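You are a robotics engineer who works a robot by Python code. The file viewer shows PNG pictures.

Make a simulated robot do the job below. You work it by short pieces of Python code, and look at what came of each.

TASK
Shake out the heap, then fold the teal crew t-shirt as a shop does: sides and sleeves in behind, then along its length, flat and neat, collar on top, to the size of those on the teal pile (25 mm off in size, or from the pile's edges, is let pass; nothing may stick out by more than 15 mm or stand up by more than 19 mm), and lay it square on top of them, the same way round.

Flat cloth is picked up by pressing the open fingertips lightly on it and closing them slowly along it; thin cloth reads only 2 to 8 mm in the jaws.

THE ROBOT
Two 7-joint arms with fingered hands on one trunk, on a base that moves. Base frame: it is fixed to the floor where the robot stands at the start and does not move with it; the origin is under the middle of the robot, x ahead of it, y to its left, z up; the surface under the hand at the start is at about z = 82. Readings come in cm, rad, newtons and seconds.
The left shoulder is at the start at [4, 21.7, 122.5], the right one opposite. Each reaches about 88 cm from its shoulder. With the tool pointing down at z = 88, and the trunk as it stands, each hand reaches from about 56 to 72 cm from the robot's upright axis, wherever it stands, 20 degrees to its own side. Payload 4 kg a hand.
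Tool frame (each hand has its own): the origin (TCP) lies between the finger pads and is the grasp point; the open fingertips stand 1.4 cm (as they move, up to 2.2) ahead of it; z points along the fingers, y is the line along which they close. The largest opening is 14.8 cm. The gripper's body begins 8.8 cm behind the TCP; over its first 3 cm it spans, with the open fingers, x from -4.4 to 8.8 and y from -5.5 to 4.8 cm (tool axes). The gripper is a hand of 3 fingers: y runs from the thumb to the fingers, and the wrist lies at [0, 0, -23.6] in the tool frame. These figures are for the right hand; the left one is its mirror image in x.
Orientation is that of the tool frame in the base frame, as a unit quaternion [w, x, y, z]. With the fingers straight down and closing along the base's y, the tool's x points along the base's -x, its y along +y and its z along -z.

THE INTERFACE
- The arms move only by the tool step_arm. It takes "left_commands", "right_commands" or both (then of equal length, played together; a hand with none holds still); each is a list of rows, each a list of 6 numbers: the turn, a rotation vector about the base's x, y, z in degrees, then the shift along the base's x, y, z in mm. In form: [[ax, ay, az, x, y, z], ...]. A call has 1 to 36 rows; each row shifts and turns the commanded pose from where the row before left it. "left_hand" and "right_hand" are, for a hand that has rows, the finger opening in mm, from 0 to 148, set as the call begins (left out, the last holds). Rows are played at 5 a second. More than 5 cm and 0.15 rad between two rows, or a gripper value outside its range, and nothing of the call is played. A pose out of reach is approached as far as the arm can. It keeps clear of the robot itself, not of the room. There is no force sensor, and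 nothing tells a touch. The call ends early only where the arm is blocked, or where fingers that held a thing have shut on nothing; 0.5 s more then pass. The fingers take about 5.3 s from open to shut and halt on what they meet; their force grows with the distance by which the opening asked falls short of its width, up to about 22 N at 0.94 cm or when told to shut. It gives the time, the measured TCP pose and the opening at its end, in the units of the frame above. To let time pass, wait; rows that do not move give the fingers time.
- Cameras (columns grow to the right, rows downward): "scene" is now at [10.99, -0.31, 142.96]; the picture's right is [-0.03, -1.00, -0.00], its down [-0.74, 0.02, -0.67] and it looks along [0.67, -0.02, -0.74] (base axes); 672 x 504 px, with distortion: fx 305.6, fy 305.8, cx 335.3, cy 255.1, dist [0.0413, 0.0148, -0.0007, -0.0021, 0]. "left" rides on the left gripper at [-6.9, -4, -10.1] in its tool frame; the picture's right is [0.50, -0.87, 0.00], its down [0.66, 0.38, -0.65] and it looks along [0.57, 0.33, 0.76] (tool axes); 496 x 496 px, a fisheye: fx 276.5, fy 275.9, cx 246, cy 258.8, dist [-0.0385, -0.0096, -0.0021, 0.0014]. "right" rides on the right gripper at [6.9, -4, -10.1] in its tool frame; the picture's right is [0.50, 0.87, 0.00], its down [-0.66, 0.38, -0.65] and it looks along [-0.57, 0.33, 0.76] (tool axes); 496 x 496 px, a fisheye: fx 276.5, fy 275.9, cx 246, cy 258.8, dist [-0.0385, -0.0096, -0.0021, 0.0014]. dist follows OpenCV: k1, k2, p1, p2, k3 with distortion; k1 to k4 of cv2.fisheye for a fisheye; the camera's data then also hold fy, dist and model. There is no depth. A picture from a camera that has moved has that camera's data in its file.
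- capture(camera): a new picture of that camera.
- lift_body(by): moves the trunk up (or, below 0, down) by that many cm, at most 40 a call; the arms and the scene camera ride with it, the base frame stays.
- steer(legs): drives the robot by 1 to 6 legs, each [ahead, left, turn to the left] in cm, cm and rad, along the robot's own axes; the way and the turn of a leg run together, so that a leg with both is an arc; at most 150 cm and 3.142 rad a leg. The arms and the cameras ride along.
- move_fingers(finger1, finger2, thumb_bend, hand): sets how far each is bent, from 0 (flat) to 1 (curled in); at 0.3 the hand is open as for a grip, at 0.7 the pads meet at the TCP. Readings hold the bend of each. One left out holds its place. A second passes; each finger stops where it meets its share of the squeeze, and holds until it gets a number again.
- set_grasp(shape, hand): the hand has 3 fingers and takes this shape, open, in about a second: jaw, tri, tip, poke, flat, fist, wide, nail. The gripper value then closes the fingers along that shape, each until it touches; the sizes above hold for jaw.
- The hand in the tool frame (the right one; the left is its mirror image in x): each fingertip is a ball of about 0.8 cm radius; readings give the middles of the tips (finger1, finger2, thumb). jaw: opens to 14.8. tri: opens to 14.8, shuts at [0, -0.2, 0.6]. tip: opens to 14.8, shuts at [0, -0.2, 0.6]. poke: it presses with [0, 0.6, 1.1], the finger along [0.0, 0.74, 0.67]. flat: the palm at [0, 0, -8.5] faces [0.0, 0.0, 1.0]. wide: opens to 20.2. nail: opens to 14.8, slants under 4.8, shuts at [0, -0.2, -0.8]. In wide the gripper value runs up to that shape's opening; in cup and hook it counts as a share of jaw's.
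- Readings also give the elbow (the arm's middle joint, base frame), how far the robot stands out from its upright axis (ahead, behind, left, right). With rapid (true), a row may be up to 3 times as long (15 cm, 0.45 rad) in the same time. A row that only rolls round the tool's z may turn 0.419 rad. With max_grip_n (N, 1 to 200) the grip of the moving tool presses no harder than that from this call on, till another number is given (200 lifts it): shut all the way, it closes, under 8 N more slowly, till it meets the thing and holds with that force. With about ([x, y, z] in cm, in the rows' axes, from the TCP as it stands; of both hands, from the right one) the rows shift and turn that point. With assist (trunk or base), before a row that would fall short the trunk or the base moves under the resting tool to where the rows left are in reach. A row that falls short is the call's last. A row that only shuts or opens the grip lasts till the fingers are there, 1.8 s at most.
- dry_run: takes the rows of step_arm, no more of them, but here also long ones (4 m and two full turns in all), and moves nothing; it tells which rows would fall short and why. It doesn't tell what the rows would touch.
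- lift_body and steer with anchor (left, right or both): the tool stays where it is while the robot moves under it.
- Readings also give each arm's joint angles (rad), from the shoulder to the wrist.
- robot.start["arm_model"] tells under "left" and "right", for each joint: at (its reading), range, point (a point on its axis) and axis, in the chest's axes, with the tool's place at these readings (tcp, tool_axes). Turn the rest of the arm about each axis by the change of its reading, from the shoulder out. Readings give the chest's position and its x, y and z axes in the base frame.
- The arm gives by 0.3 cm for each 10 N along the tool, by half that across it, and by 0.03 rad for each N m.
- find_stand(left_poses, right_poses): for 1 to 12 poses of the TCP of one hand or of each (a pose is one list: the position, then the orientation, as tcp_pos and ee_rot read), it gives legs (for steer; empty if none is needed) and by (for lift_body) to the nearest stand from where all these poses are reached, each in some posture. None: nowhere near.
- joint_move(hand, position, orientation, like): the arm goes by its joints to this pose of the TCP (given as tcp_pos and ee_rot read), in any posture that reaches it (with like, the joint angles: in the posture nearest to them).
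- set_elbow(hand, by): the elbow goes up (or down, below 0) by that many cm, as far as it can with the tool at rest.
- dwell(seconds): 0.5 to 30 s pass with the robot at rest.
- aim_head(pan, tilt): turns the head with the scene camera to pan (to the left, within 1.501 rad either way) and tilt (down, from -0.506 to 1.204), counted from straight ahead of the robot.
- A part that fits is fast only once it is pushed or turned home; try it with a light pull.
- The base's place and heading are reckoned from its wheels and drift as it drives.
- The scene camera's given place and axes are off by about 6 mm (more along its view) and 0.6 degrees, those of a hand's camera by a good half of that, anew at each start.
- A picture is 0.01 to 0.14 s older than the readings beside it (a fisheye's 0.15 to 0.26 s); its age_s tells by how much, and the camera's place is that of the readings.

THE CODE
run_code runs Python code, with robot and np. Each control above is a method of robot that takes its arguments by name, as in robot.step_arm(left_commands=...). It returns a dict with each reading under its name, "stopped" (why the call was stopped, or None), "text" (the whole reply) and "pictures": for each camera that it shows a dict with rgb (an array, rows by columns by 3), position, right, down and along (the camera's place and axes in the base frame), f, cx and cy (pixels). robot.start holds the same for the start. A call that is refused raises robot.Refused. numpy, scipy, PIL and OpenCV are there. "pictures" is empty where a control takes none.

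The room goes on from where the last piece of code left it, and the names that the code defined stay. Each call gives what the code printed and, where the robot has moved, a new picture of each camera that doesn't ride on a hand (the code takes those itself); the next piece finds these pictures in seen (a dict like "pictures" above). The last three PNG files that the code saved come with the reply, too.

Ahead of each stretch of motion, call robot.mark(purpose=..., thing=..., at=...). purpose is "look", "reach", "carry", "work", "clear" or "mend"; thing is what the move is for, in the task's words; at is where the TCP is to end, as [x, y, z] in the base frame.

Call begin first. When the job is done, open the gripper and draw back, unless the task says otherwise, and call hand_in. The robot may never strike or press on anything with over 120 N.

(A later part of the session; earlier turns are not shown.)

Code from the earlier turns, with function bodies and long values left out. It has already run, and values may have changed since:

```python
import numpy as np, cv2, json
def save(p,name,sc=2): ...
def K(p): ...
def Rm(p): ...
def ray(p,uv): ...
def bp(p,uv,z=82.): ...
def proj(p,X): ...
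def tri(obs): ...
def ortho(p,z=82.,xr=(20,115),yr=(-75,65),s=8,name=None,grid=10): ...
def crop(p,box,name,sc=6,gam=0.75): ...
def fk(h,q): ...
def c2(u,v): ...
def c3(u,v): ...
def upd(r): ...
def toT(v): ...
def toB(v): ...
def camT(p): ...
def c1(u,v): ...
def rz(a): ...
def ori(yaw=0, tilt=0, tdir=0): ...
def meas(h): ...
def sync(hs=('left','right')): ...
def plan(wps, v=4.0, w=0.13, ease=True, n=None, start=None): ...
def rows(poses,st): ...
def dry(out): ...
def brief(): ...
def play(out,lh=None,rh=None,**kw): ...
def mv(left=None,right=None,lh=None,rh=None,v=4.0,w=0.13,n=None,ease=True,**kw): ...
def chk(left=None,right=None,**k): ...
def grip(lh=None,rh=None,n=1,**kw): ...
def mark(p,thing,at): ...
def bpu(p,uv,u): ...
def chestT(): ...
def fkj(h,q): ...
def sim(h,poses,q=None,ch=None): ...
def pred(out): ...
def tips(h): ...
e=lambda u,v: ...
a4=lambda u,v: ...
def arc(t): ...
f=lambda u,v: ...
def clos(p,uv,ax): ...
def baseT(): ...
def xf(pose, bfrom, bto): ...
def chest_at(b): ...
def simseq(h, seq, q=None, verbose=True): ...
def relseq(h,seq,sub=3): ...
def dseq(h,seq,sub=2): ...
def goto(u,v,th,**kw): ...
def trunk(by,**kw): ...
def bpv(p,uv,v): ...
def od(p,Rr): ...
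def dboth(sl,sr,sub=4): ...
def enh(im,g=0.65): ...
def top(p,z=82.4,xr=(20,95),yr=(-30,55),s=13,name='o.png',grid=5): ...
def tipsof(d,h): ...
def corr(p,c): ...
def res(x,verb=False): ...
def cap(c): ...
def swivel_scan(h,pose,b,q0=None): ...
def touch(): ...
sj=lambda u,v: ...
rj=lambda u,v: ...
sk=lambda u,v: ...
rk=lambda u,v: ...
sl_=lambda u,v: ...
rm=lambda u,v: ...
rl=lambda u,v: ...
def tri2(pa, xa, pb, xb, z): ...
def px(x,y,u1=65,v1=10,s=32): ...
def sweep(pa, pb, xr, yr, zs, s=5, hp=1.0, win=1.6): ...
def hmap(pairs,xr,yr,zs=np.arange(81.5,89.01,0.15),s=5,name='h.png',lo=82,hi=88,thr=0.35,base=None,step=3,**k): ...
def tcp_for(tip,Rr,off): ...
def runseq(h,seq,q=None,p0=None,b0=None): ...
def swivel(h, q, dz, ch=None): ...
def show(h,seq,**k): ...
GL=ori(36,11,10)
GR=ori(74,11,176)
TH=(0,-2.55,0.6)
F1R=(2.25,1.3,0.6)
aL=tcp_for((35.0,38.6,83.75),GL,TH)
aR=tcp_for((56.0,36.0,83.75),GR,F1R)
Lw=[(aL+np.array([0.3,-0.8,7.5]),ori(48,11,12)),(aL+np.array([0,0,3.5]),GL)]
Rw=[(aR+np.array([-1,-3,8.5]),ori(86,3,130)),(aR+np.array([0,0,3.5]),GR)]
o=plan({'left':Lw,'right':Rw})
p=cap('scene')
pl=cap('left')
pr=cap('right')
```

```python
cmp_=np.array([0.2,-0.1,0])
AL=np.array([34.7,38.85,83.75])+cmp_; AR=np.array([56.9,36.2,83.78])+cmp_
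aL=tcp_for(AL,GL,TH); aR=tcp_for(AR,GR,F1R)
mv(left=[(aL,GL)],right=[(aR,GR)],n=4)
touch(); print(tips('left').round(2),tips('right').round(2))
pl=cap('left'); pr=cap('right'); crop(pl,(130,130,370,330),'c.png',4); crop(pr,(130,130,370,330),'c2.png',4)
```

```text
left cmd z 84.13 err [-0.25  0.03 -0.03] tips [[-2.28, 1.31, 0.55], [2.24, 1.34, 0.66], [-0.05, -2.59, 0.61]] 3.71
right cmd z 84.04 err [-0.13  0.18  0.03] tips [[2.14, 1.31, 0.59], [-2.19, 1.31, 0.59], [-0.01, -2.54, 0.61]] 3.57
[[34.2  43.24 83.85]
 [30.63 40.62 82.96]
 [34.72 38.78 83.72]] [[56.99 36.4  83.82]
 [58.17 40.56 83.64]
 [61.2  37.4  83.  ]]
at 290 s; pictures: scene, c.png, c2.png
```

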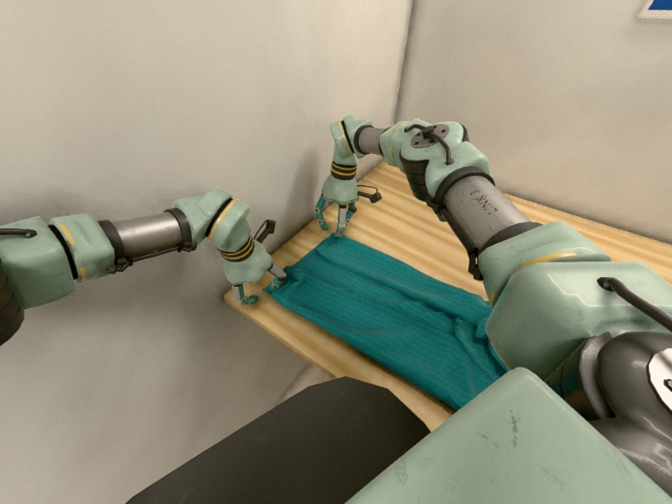

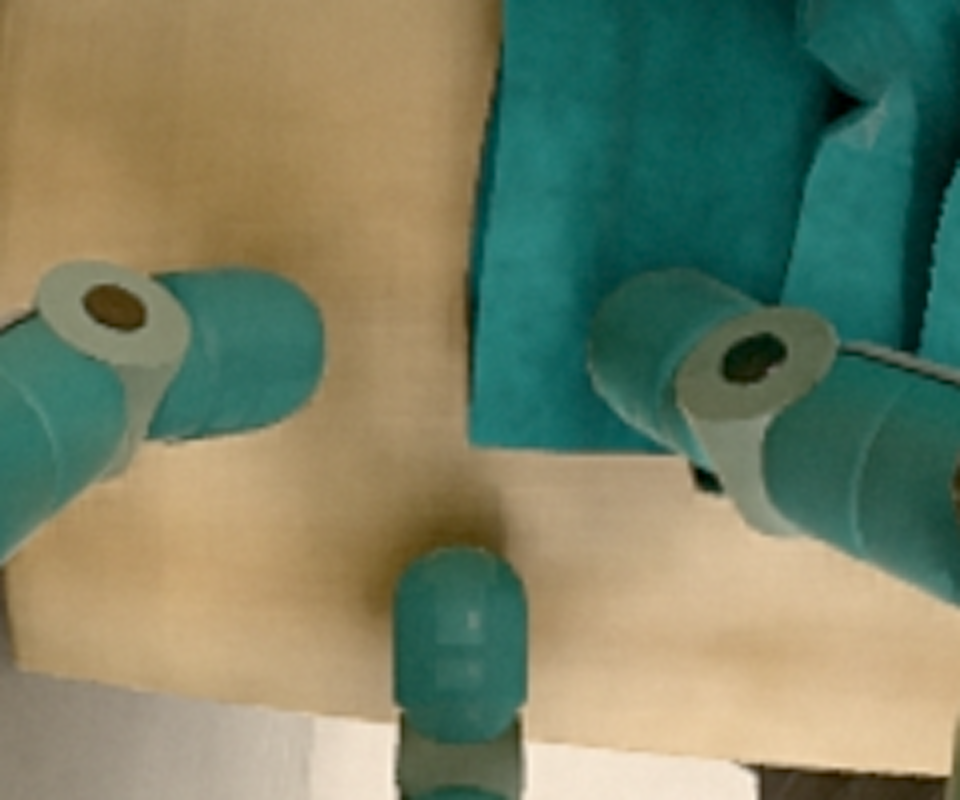

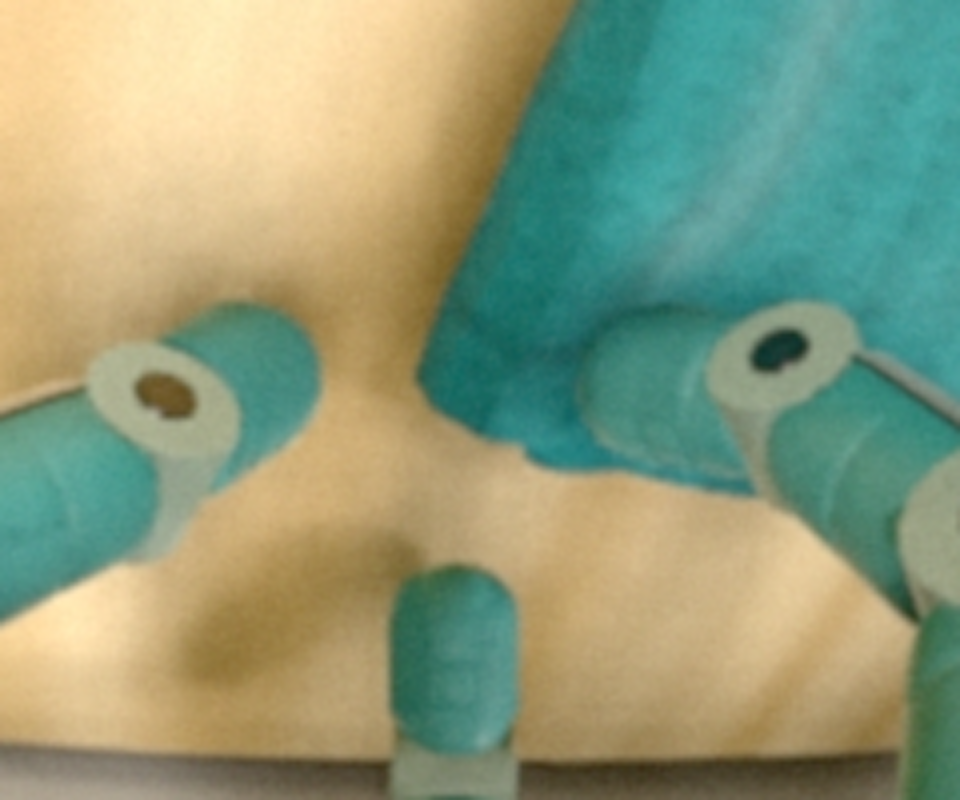

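```python
bL=tcp_for(AL+np.array([0,0,-0.45]),GL,(0,-0.9,0.7)); bR=tcp_for(AR+np.array([0,0,-0.4]),GR,(0.8,0.45,0.7)); print(bL,bR)
mv(left=[(bL,None),(bL,None)],right=[(bR,None),(bR,None)],n=7,ease=False,lh=0,rh=0)
grip(lh=0,rh=0,n=2)
touch(); print(tips('left').round(2),tips('right').round(2))
pl=cap('left'); pr=cap('right'); crop(pl,(130,130,370,330),'c.png',4); crop(pr,(130,130,370,330),'c2.png',4)
```

```text
[34.24659473 39.45618047 83.91185839] [57.87520269 36.73643273 83.95141418]
left cmd z 83.91 err [-0.22  0.04  0.02] tips [[-0.54, 0.14, 0.69], [0.98, 0.47, 0.81], [0.02, -0.51, 0.67]] 0.0
right cmd z 83.95 err [-0.13  0.09  0.1 ] tips [[0.78, 0.47, 0.83], [-0.61, 0.59, 0.84], [0.08, -0.66, 0.73]] 0.0
[[34.51 39.95 83.33]
 [33.13 39.33 82.93]
 [34.44 39.09 83.31]] [[56.93 36.22 83.35]
 [57.2  37.59 83.31]
 [58.21 36.58 83.21]]
at 293 s; pictures: scene, c.png, c2.png
```

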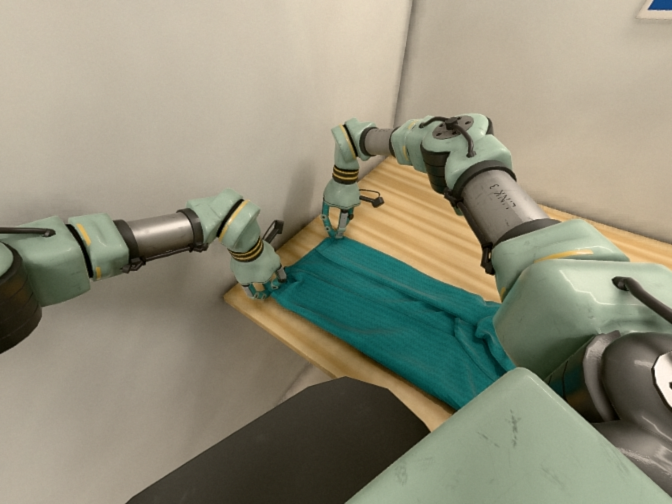

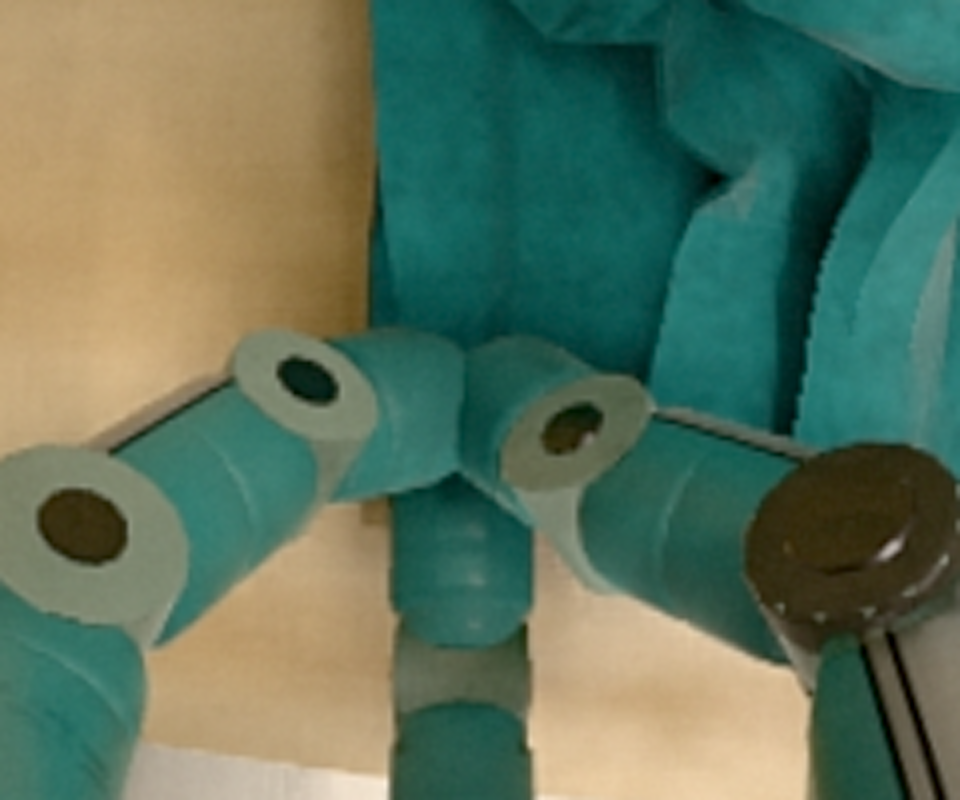

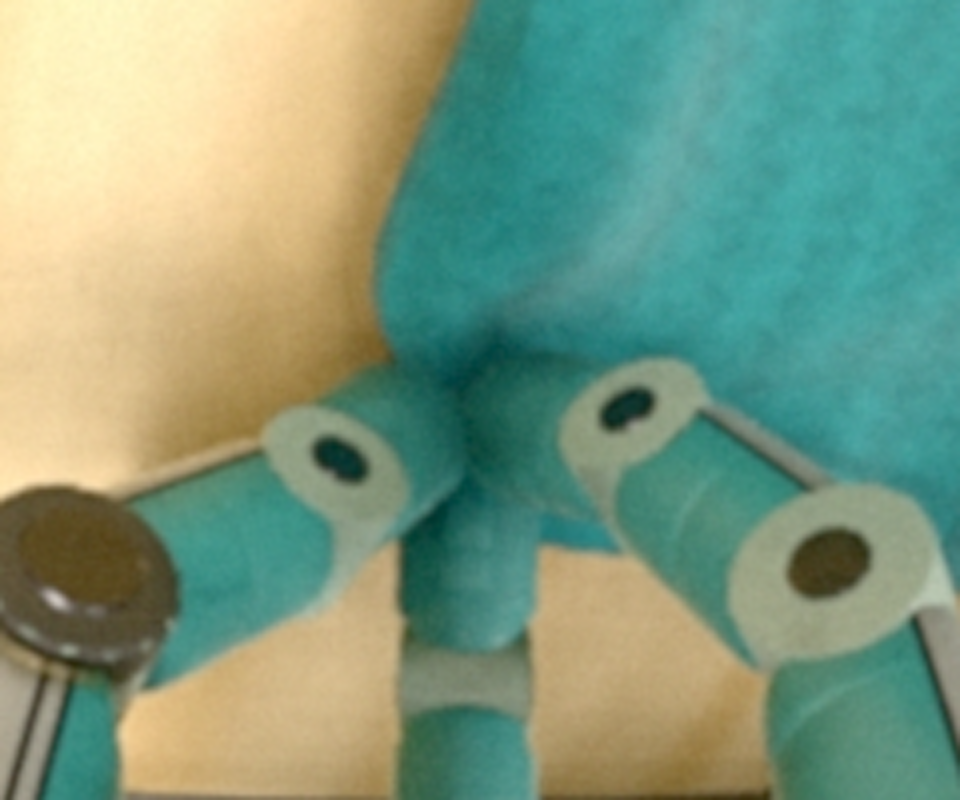

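```python
mark('work','teal t-shirt, fold along its length',(36,-13,87))
mv(left=[((34.0,39.3,89),ori(30,10,15))],right=[((58.0,37.3,89),ori(80,9,170))],v=2)
p=cap('scene'); pl=cap('left'); pr=cap('right'); crop(p,(200,190,460,380),'c3.png',4.5); save(pl,'l.png'); save(pr,'r.png'); touch()
```

```text
left cmd z 89.00 err [-0.21  0.11 -0.05] tips [[-0.81, 0.22, 0.73], [0.5, 0.42, 0.71], [0.02, -0.51, 0.58]] 0.0
right cmd z 89.00 err [-0.17  0.05  0.01] tips [[0.78, 0.47, 0.83], [-0.61, 0.59, 0.84], [0.08, -0.66, 0.73]] 0.0
at 296 s; pictures: scene, c3.png, l.png, r.png
```

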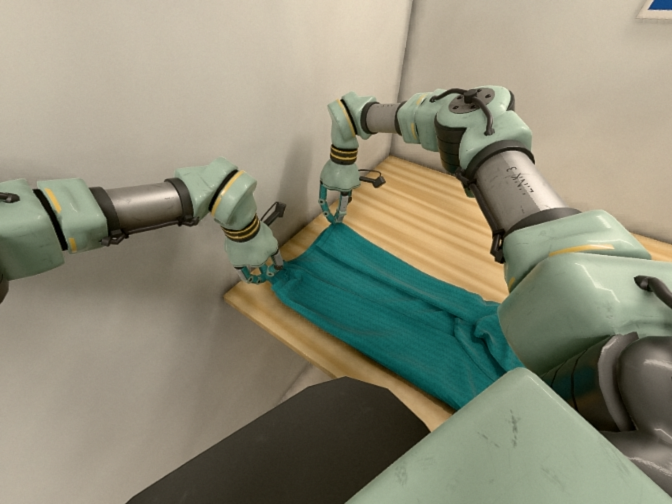

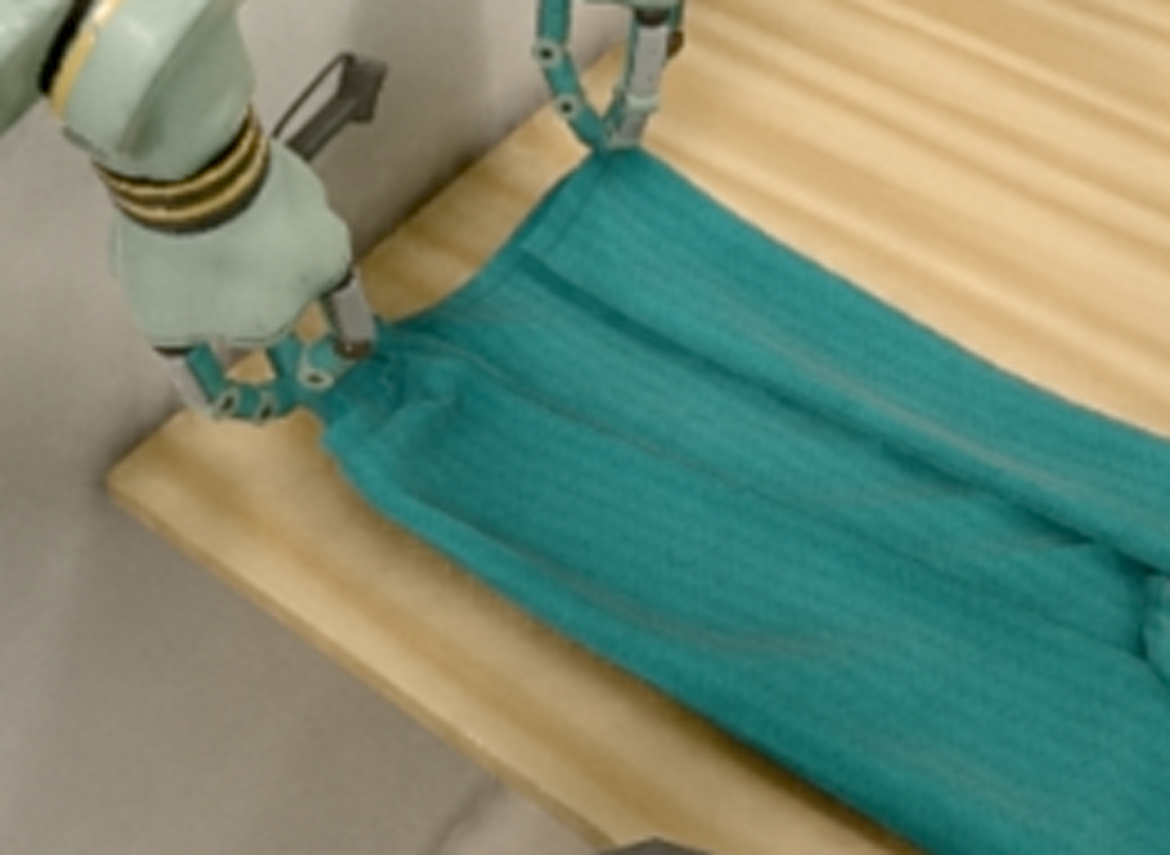

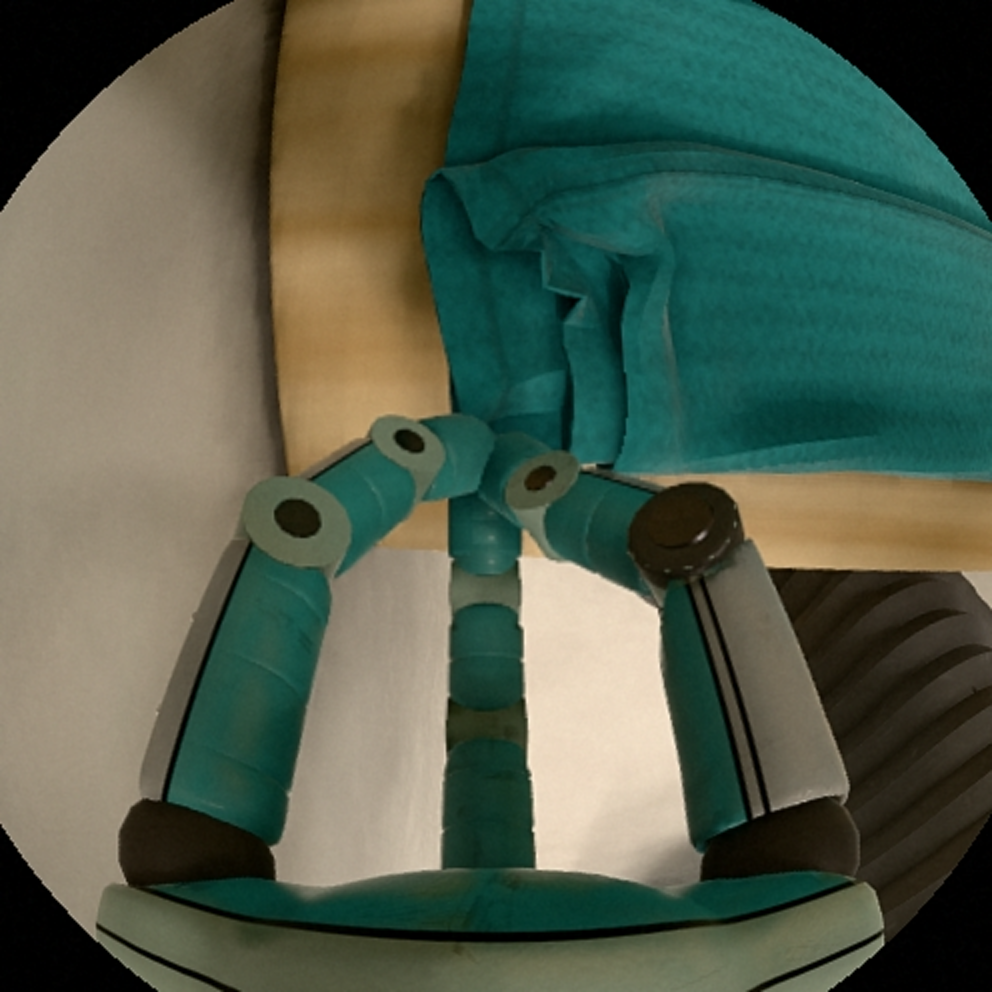

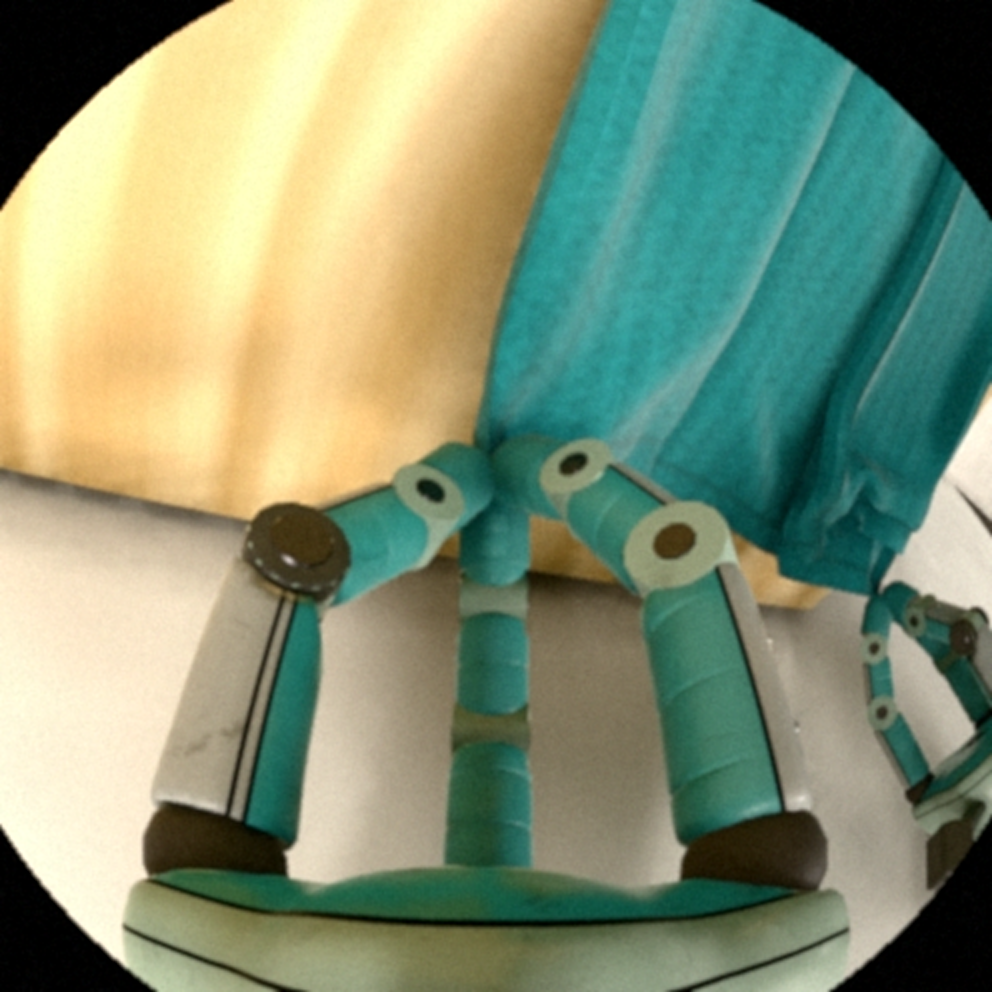

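```python
Lw=[((33.8,39.2,99),ori(10,8,25))]; Rw=[((58.4,37.6,99),ori(100,5,140))]
o=plan({'left':Lw,'right':Rw},v=2.2); pred(o)
mv(left=Lw,right=Rw,v=2.2)
p=cap('scene'); pl=cap('left'); pr=cap('right'); save(pl,'l.png'); save(pr,'r.png'); save(p,'s.png'); touch()
```

```text
left rows 7 elbow end [  3.  39. 126.] max v 40.0 min z 120.0 q end [ 1.82 -0.13 -1.84  1.2  -1.75  1.51 -1.69] qmin [ 1.6 -0.1 -1.9  1.2 -1.9  1.4 -1.7] qmax [ 1.8 -0.1 -1.8  1.2 -1.7  1.5 -1.3]
right rows 7 elbow end [ 52.  10. 126.] max v 11.0 min z 120.0 q end [ 1.86  0.67 -2.08  1.   -1.62  1.65  0.7 ] qmin [ 1.7  0.6 -2.1  0.9 -1.6  1.6  0.7] qmax [ 1.9  0.7 -2.   1.  -1.6  1.7  1. ]
left cmd z 99.00 err [-0.21  0.02 -0.05] tips [[-0.81, 0.15, 0.79], [0.57, 0.49, 0.69], [0.02, -0.42, 0.57]] 0.0
right cmd z 99.00 err [-0.19  0.06 -0.01] tips [[0.78, 0.47, 0.83], [-0.61, 0.59, 0.84], [0.05, -0.63, 0.74]] 0.0
at 301 s; pictures: scene, l.png, r.png, s.png
```

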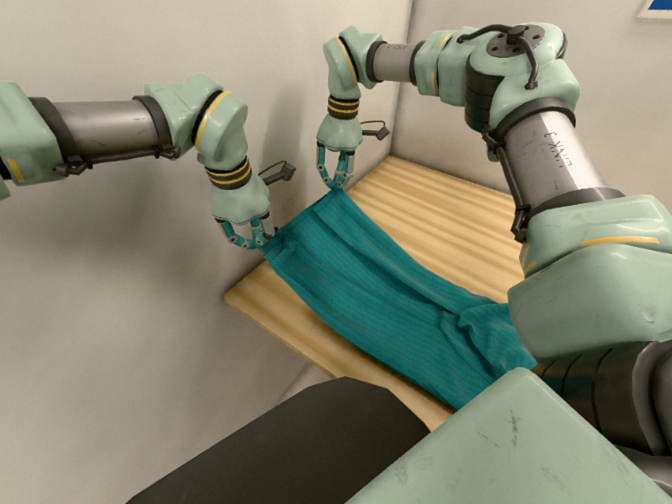

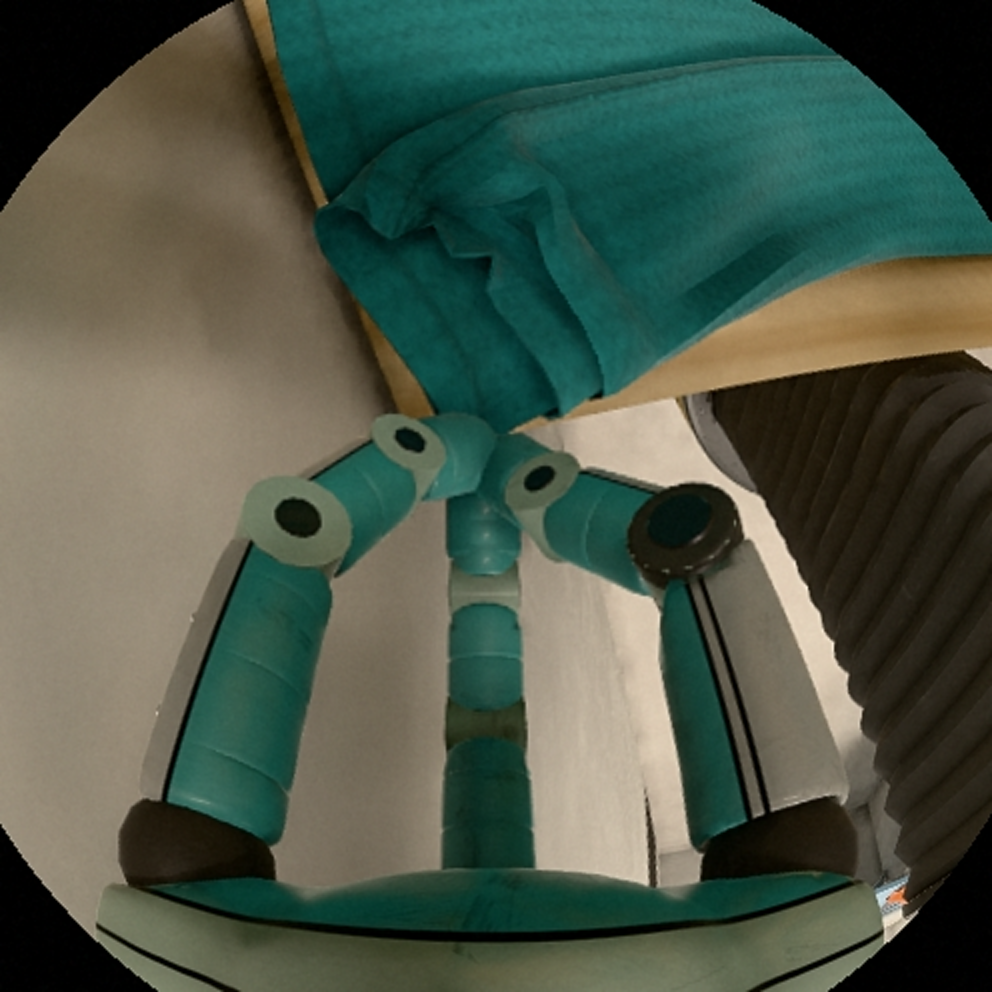

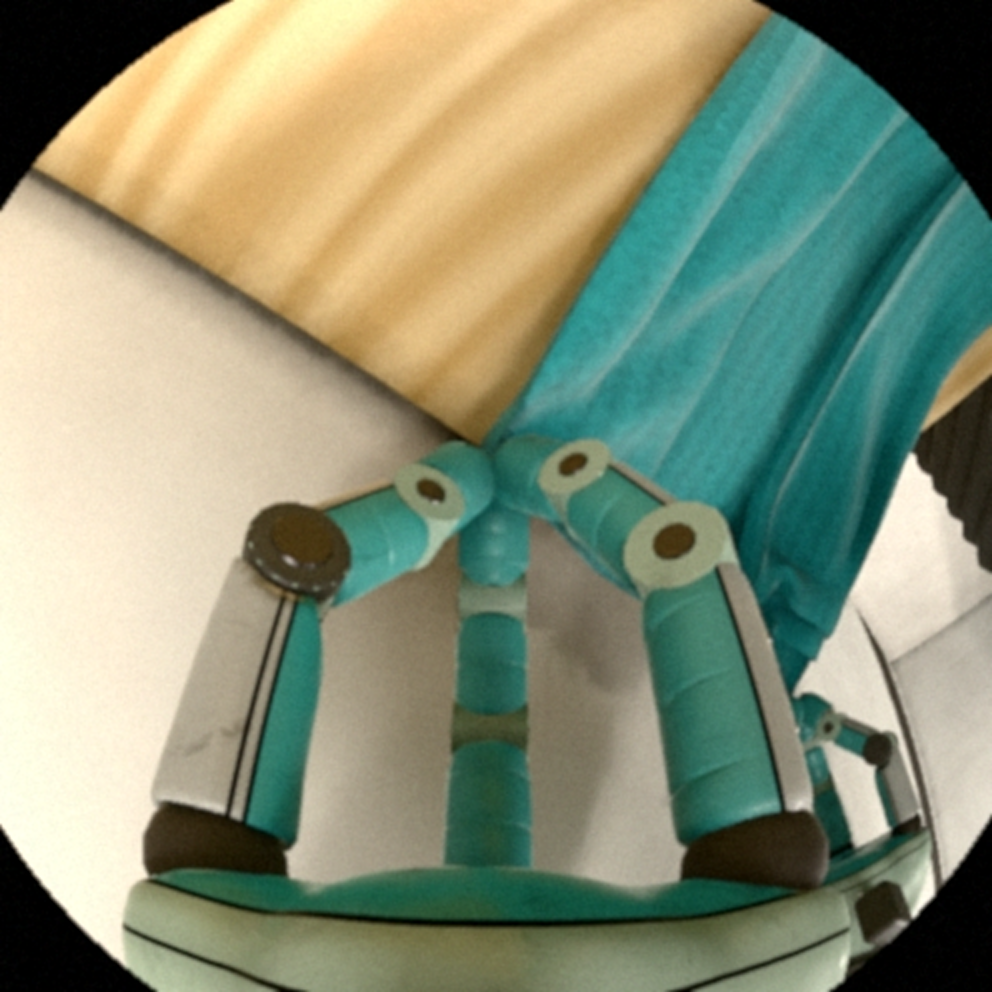

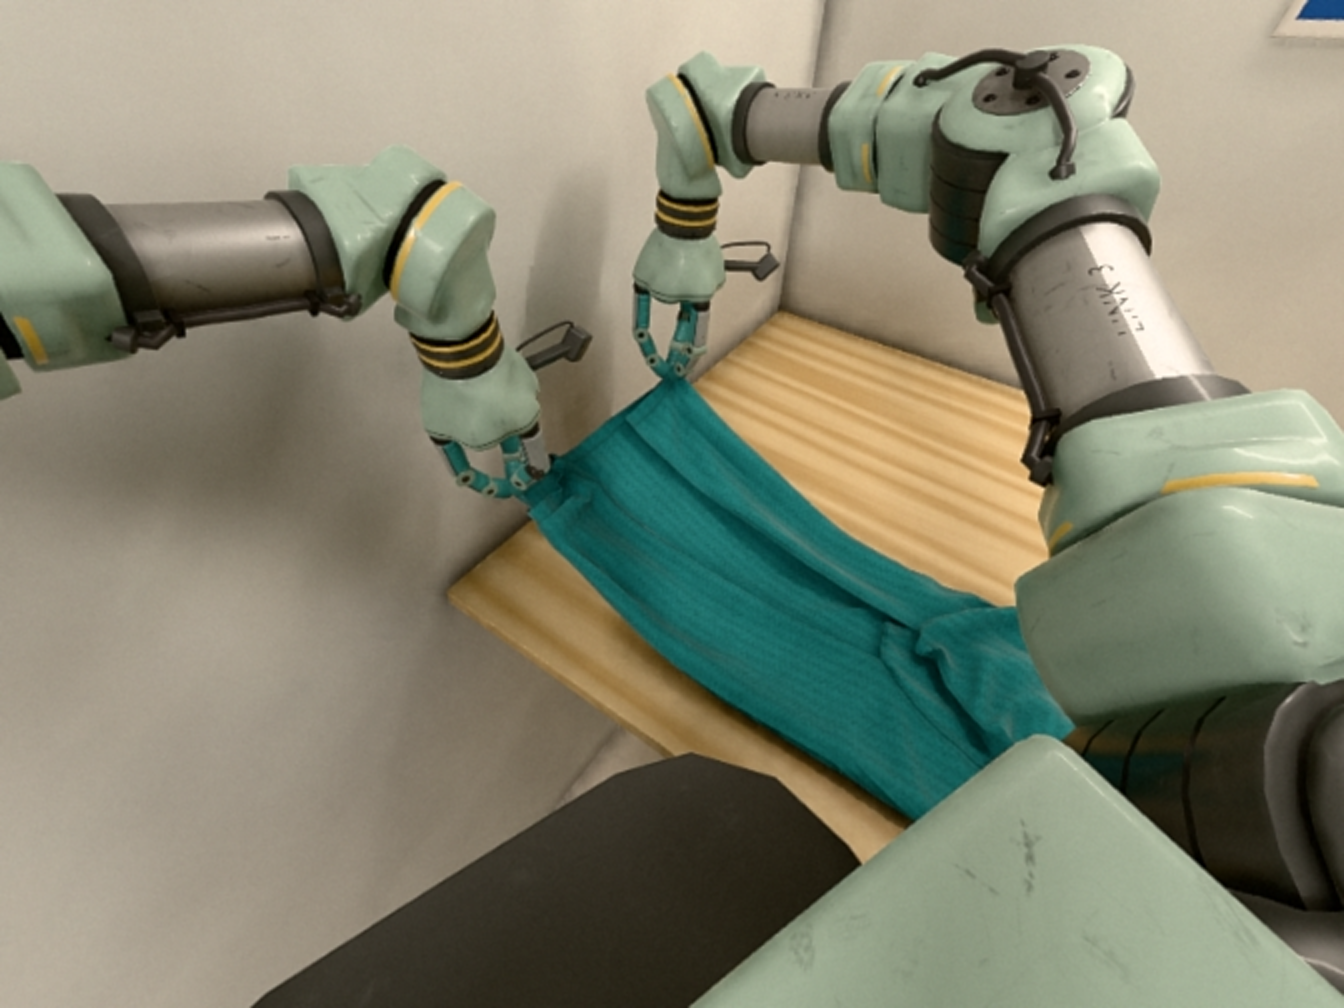

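```python
top(p,z=83.2,xr=(20,70),yr=(-25,50),s=15,name='o2.png')
top(pl,z=83.2,xr=(20,70),yr=(-25,50),s=15,name='o.png')
print(baseT())
```

```text
[ -0.59170809  -2.61877482  64.91611819 118.4       ]
at 301 s; pictures: o2.png, o.png
```

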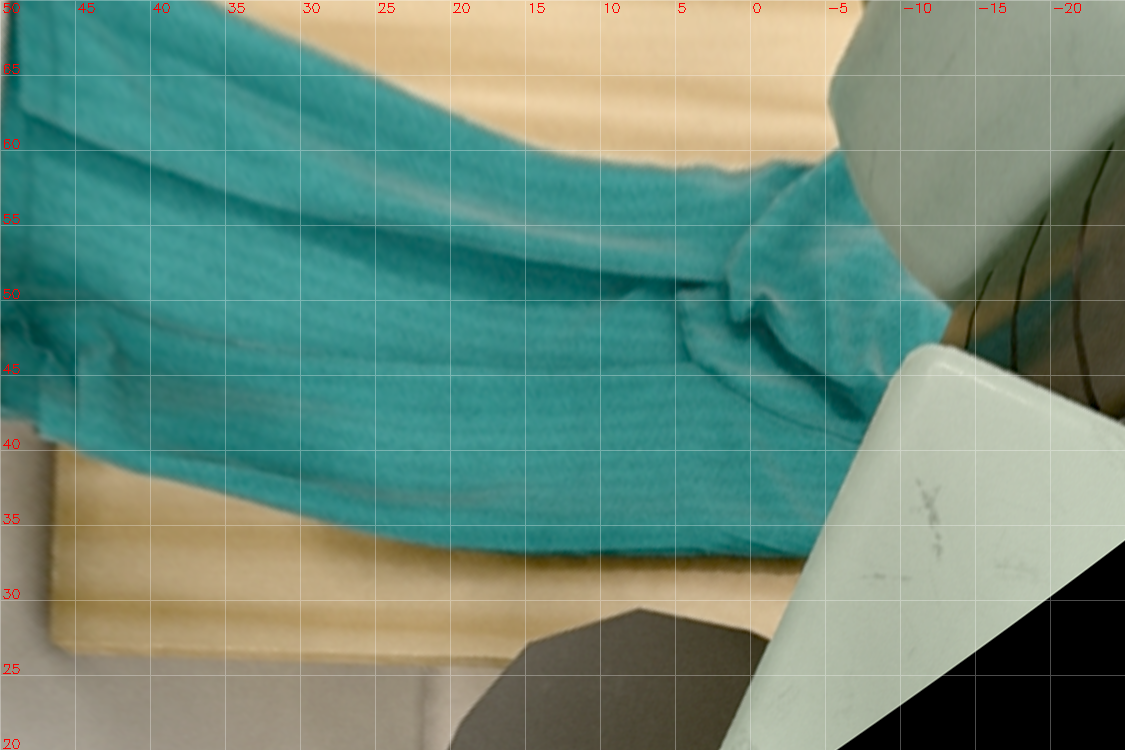

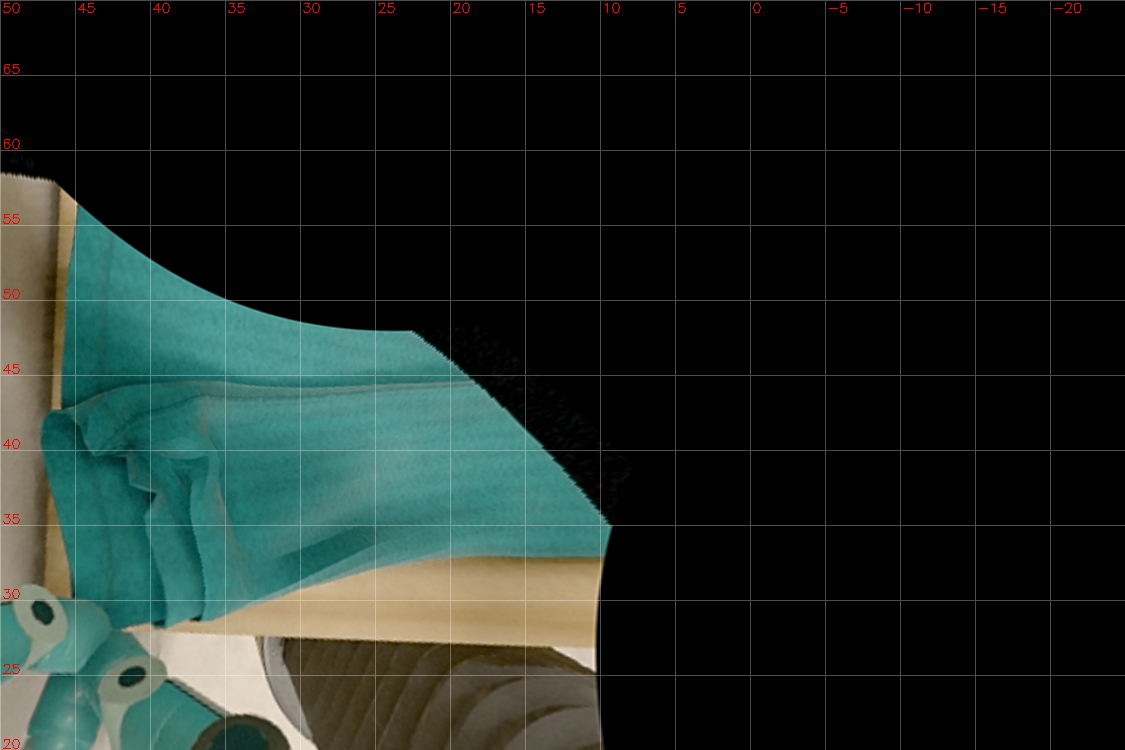

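```python
Lw=[((34.8,35,97.5),ori(-12,10,40))]; Rw=[((59.4,33.8,97.5),ori(122,8,90))]
o=plan({'left':Lw,'right':Rw},v=2.2); pred(o)
mv(left=Lw,right=Rw,v=2.2)
b=baseT(); goto(b[0]-2.0,b[1]-43.5,b[2]); brief()
p=cap('scene'); pl=cap('left'); pr=cap('right'); save(pl,'l.png'); save(pr,'r.png'); top(p,z=83.2,xr=(20,80),yr=(-45,35),s=15,name='o2.png')
```

```text
left rows 6 elbow end [  5.  37. 127.] max v 38.0 min z 127.0 q end [ 1.83 -0.18 -1.87  1.31 -1.79  1.44 -1.87] qmin [ 1.8 -0.2 -1.9  1.2 -1.8  1.4 -1.9] qmax [ 1.8 -0.1 -1.8  1.3 -1.7  1.5 -1.7]
right rows 6 elbow end [ 55.   3. 125.] max v 9.0 min z 125.0 q end [ 1.9   0.86 -2.08  1.32 -1.72  1.47  0.53] qmin [ 1.9  0.7 -2.1  1.  -1.7  1.5  0.5] qmax [ 1.9  0.9 -2.1  1.3 -1.6  1.6  0.7]
left tcp [32.09 -8.54 97.55] err [0. 0. 0.] z-axis [ 0.13  0.11 -0.99] w 0.0 elbow [  2.  -6. 127.] q [1.845, -0.175, -1.866, 1.346, -1.791, 1.442, -1.847]
right tcp [56.7  -9.6  97.63] err [0. 0. 0.] z-axis [-0.    0.14 -0.99] w 0.0 elbow [ 53. -41. 126.] q [1.909, 0.876, -2.072, 1.358, -1.733, 1.48, 0.55]
base [ -2.9 -46.4] 1.138 chest z 118.4 t 306.5 stopped None
at 308 s; pictures: scene, l.png, r.png, o2.png
```

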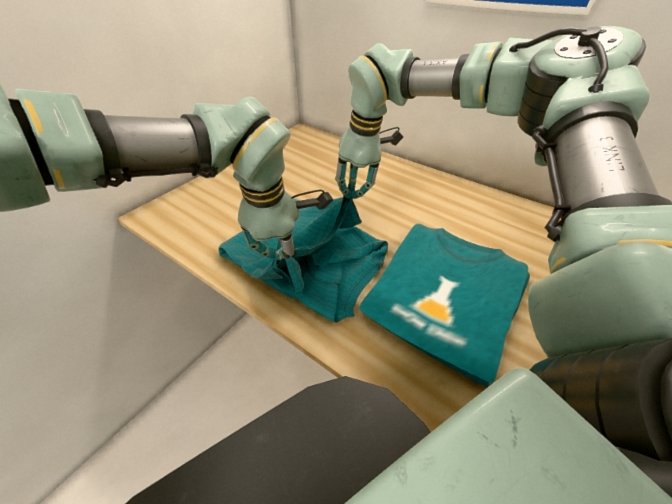

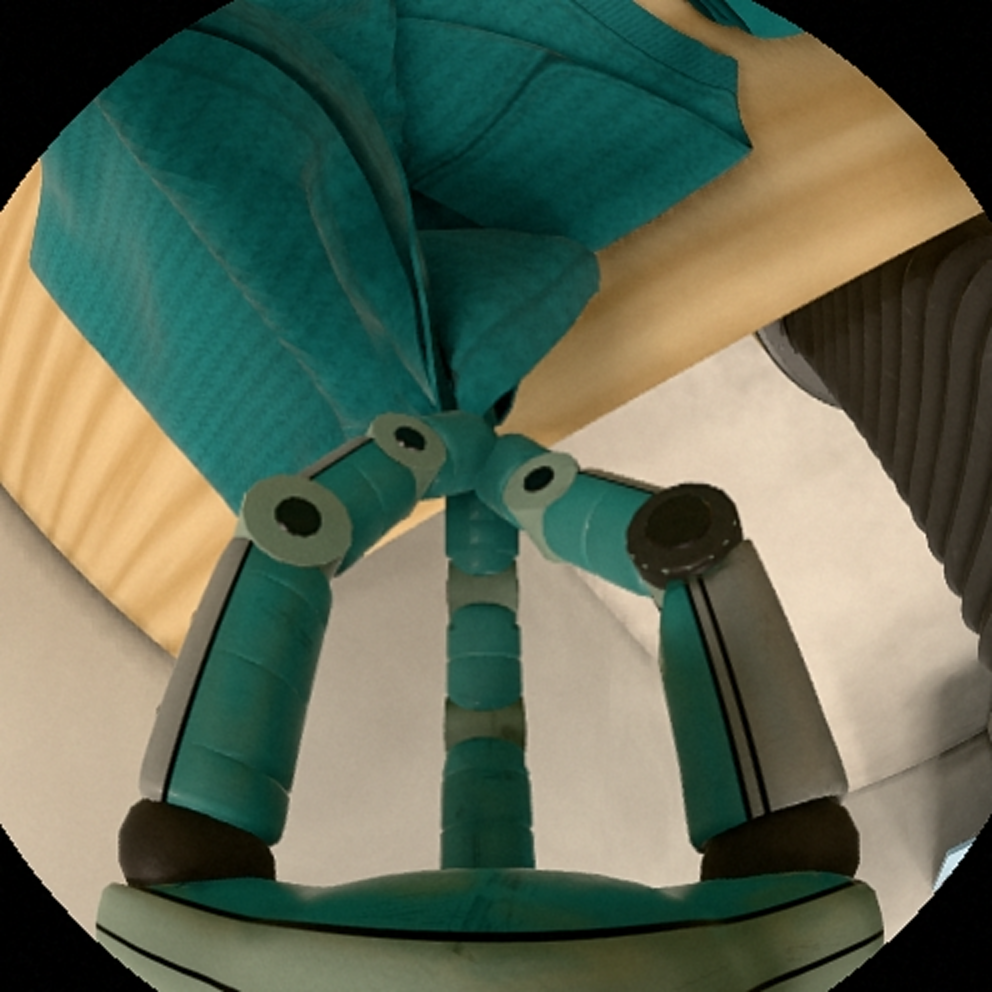

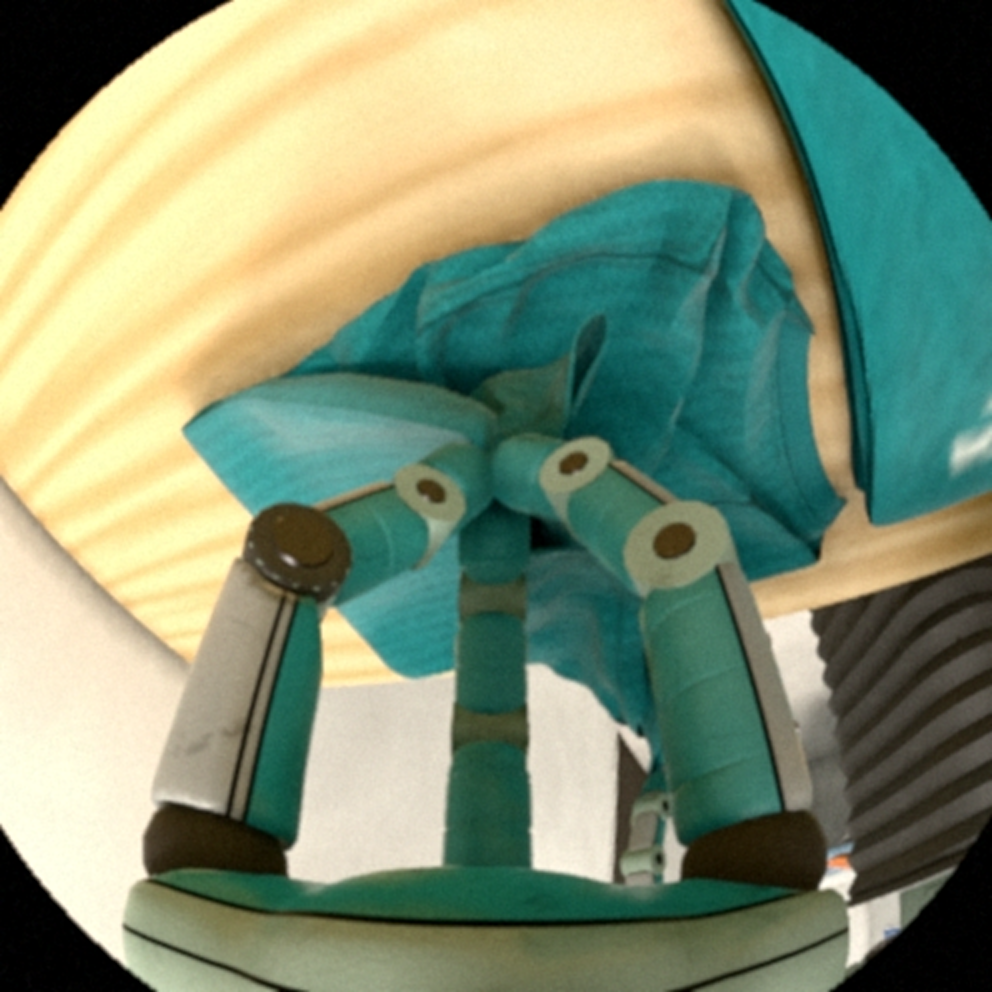

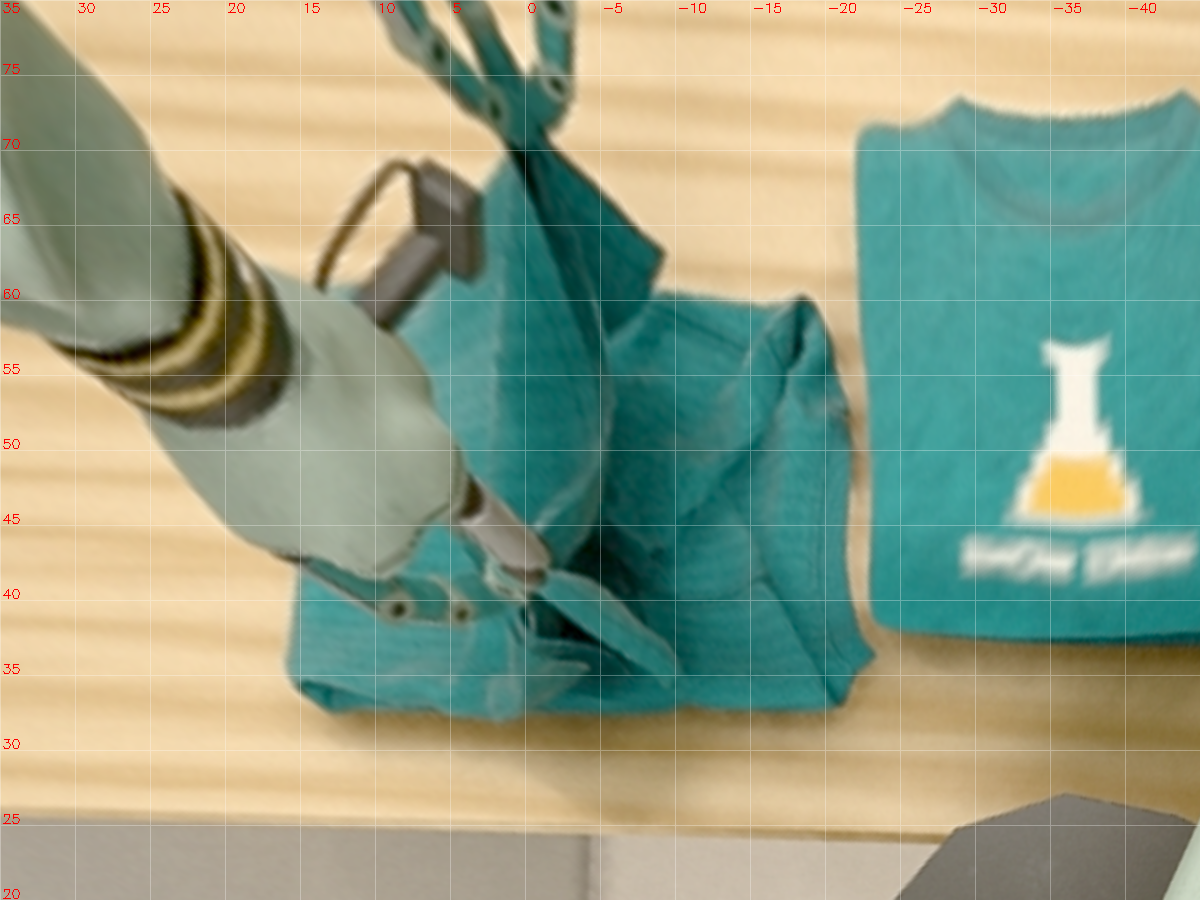

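```python
crop(p,(205,180,405,335),'c.png',6)
print('far flap',tri([(p,(361.5,222)),(pr,(302,157))]))
print('near flap',tri([(p,(302,291)),(pl,(299,131))]))
print('near shoulder',tri([(p,(336,322)),(pl,(376,73)),(pr,(409,280))]))
print('near collar peak',tri([(p,(354,315)),(pl,(369,30)),(pr,(422,249))]))
print('far shoulder',tri([(p,(387,242)),(pr,(372,96))]))
print('fold near',tri([(p,(219,250)),(pr,(199,336))]))
print(tips('left').mean(0),tips('right').mean(0))
crop(pl,(100,0,400,260),'c2.png',3.6,0.6)
crop(pr,(80,70,440,360),'c3.png',3.2)
```

```text
far flap (array([ 56.82629911, -12.67064551,  89.3301334 ]), [0.11, 0.11])
near flap (array([ 33.12388365, -12.29595755,  87.09268831]), [0.19, 0.19])
near shoulder (array([ 33.01469022, -20.68012926,  83.04018409]), [0.44, 0.04, 0.47])
near collar peak (array([ 36.89437763, -23.02302807,  82.12301983]), [0.23, 0.32, 0.32])
far shoulder (array([ 58.31126597, -19.66521127,  85.02062207]), [0.04, 0.04])
fold near (array([33.01704206, 13.37371627, 84.95968416]), [0.4, 0.4])
[32.28487315 -8.4381539  96.87416845] [56.67191891 -9.62405846 96.84848113]
at 308 s; pictures: c.png, c2.png, c3.png
```

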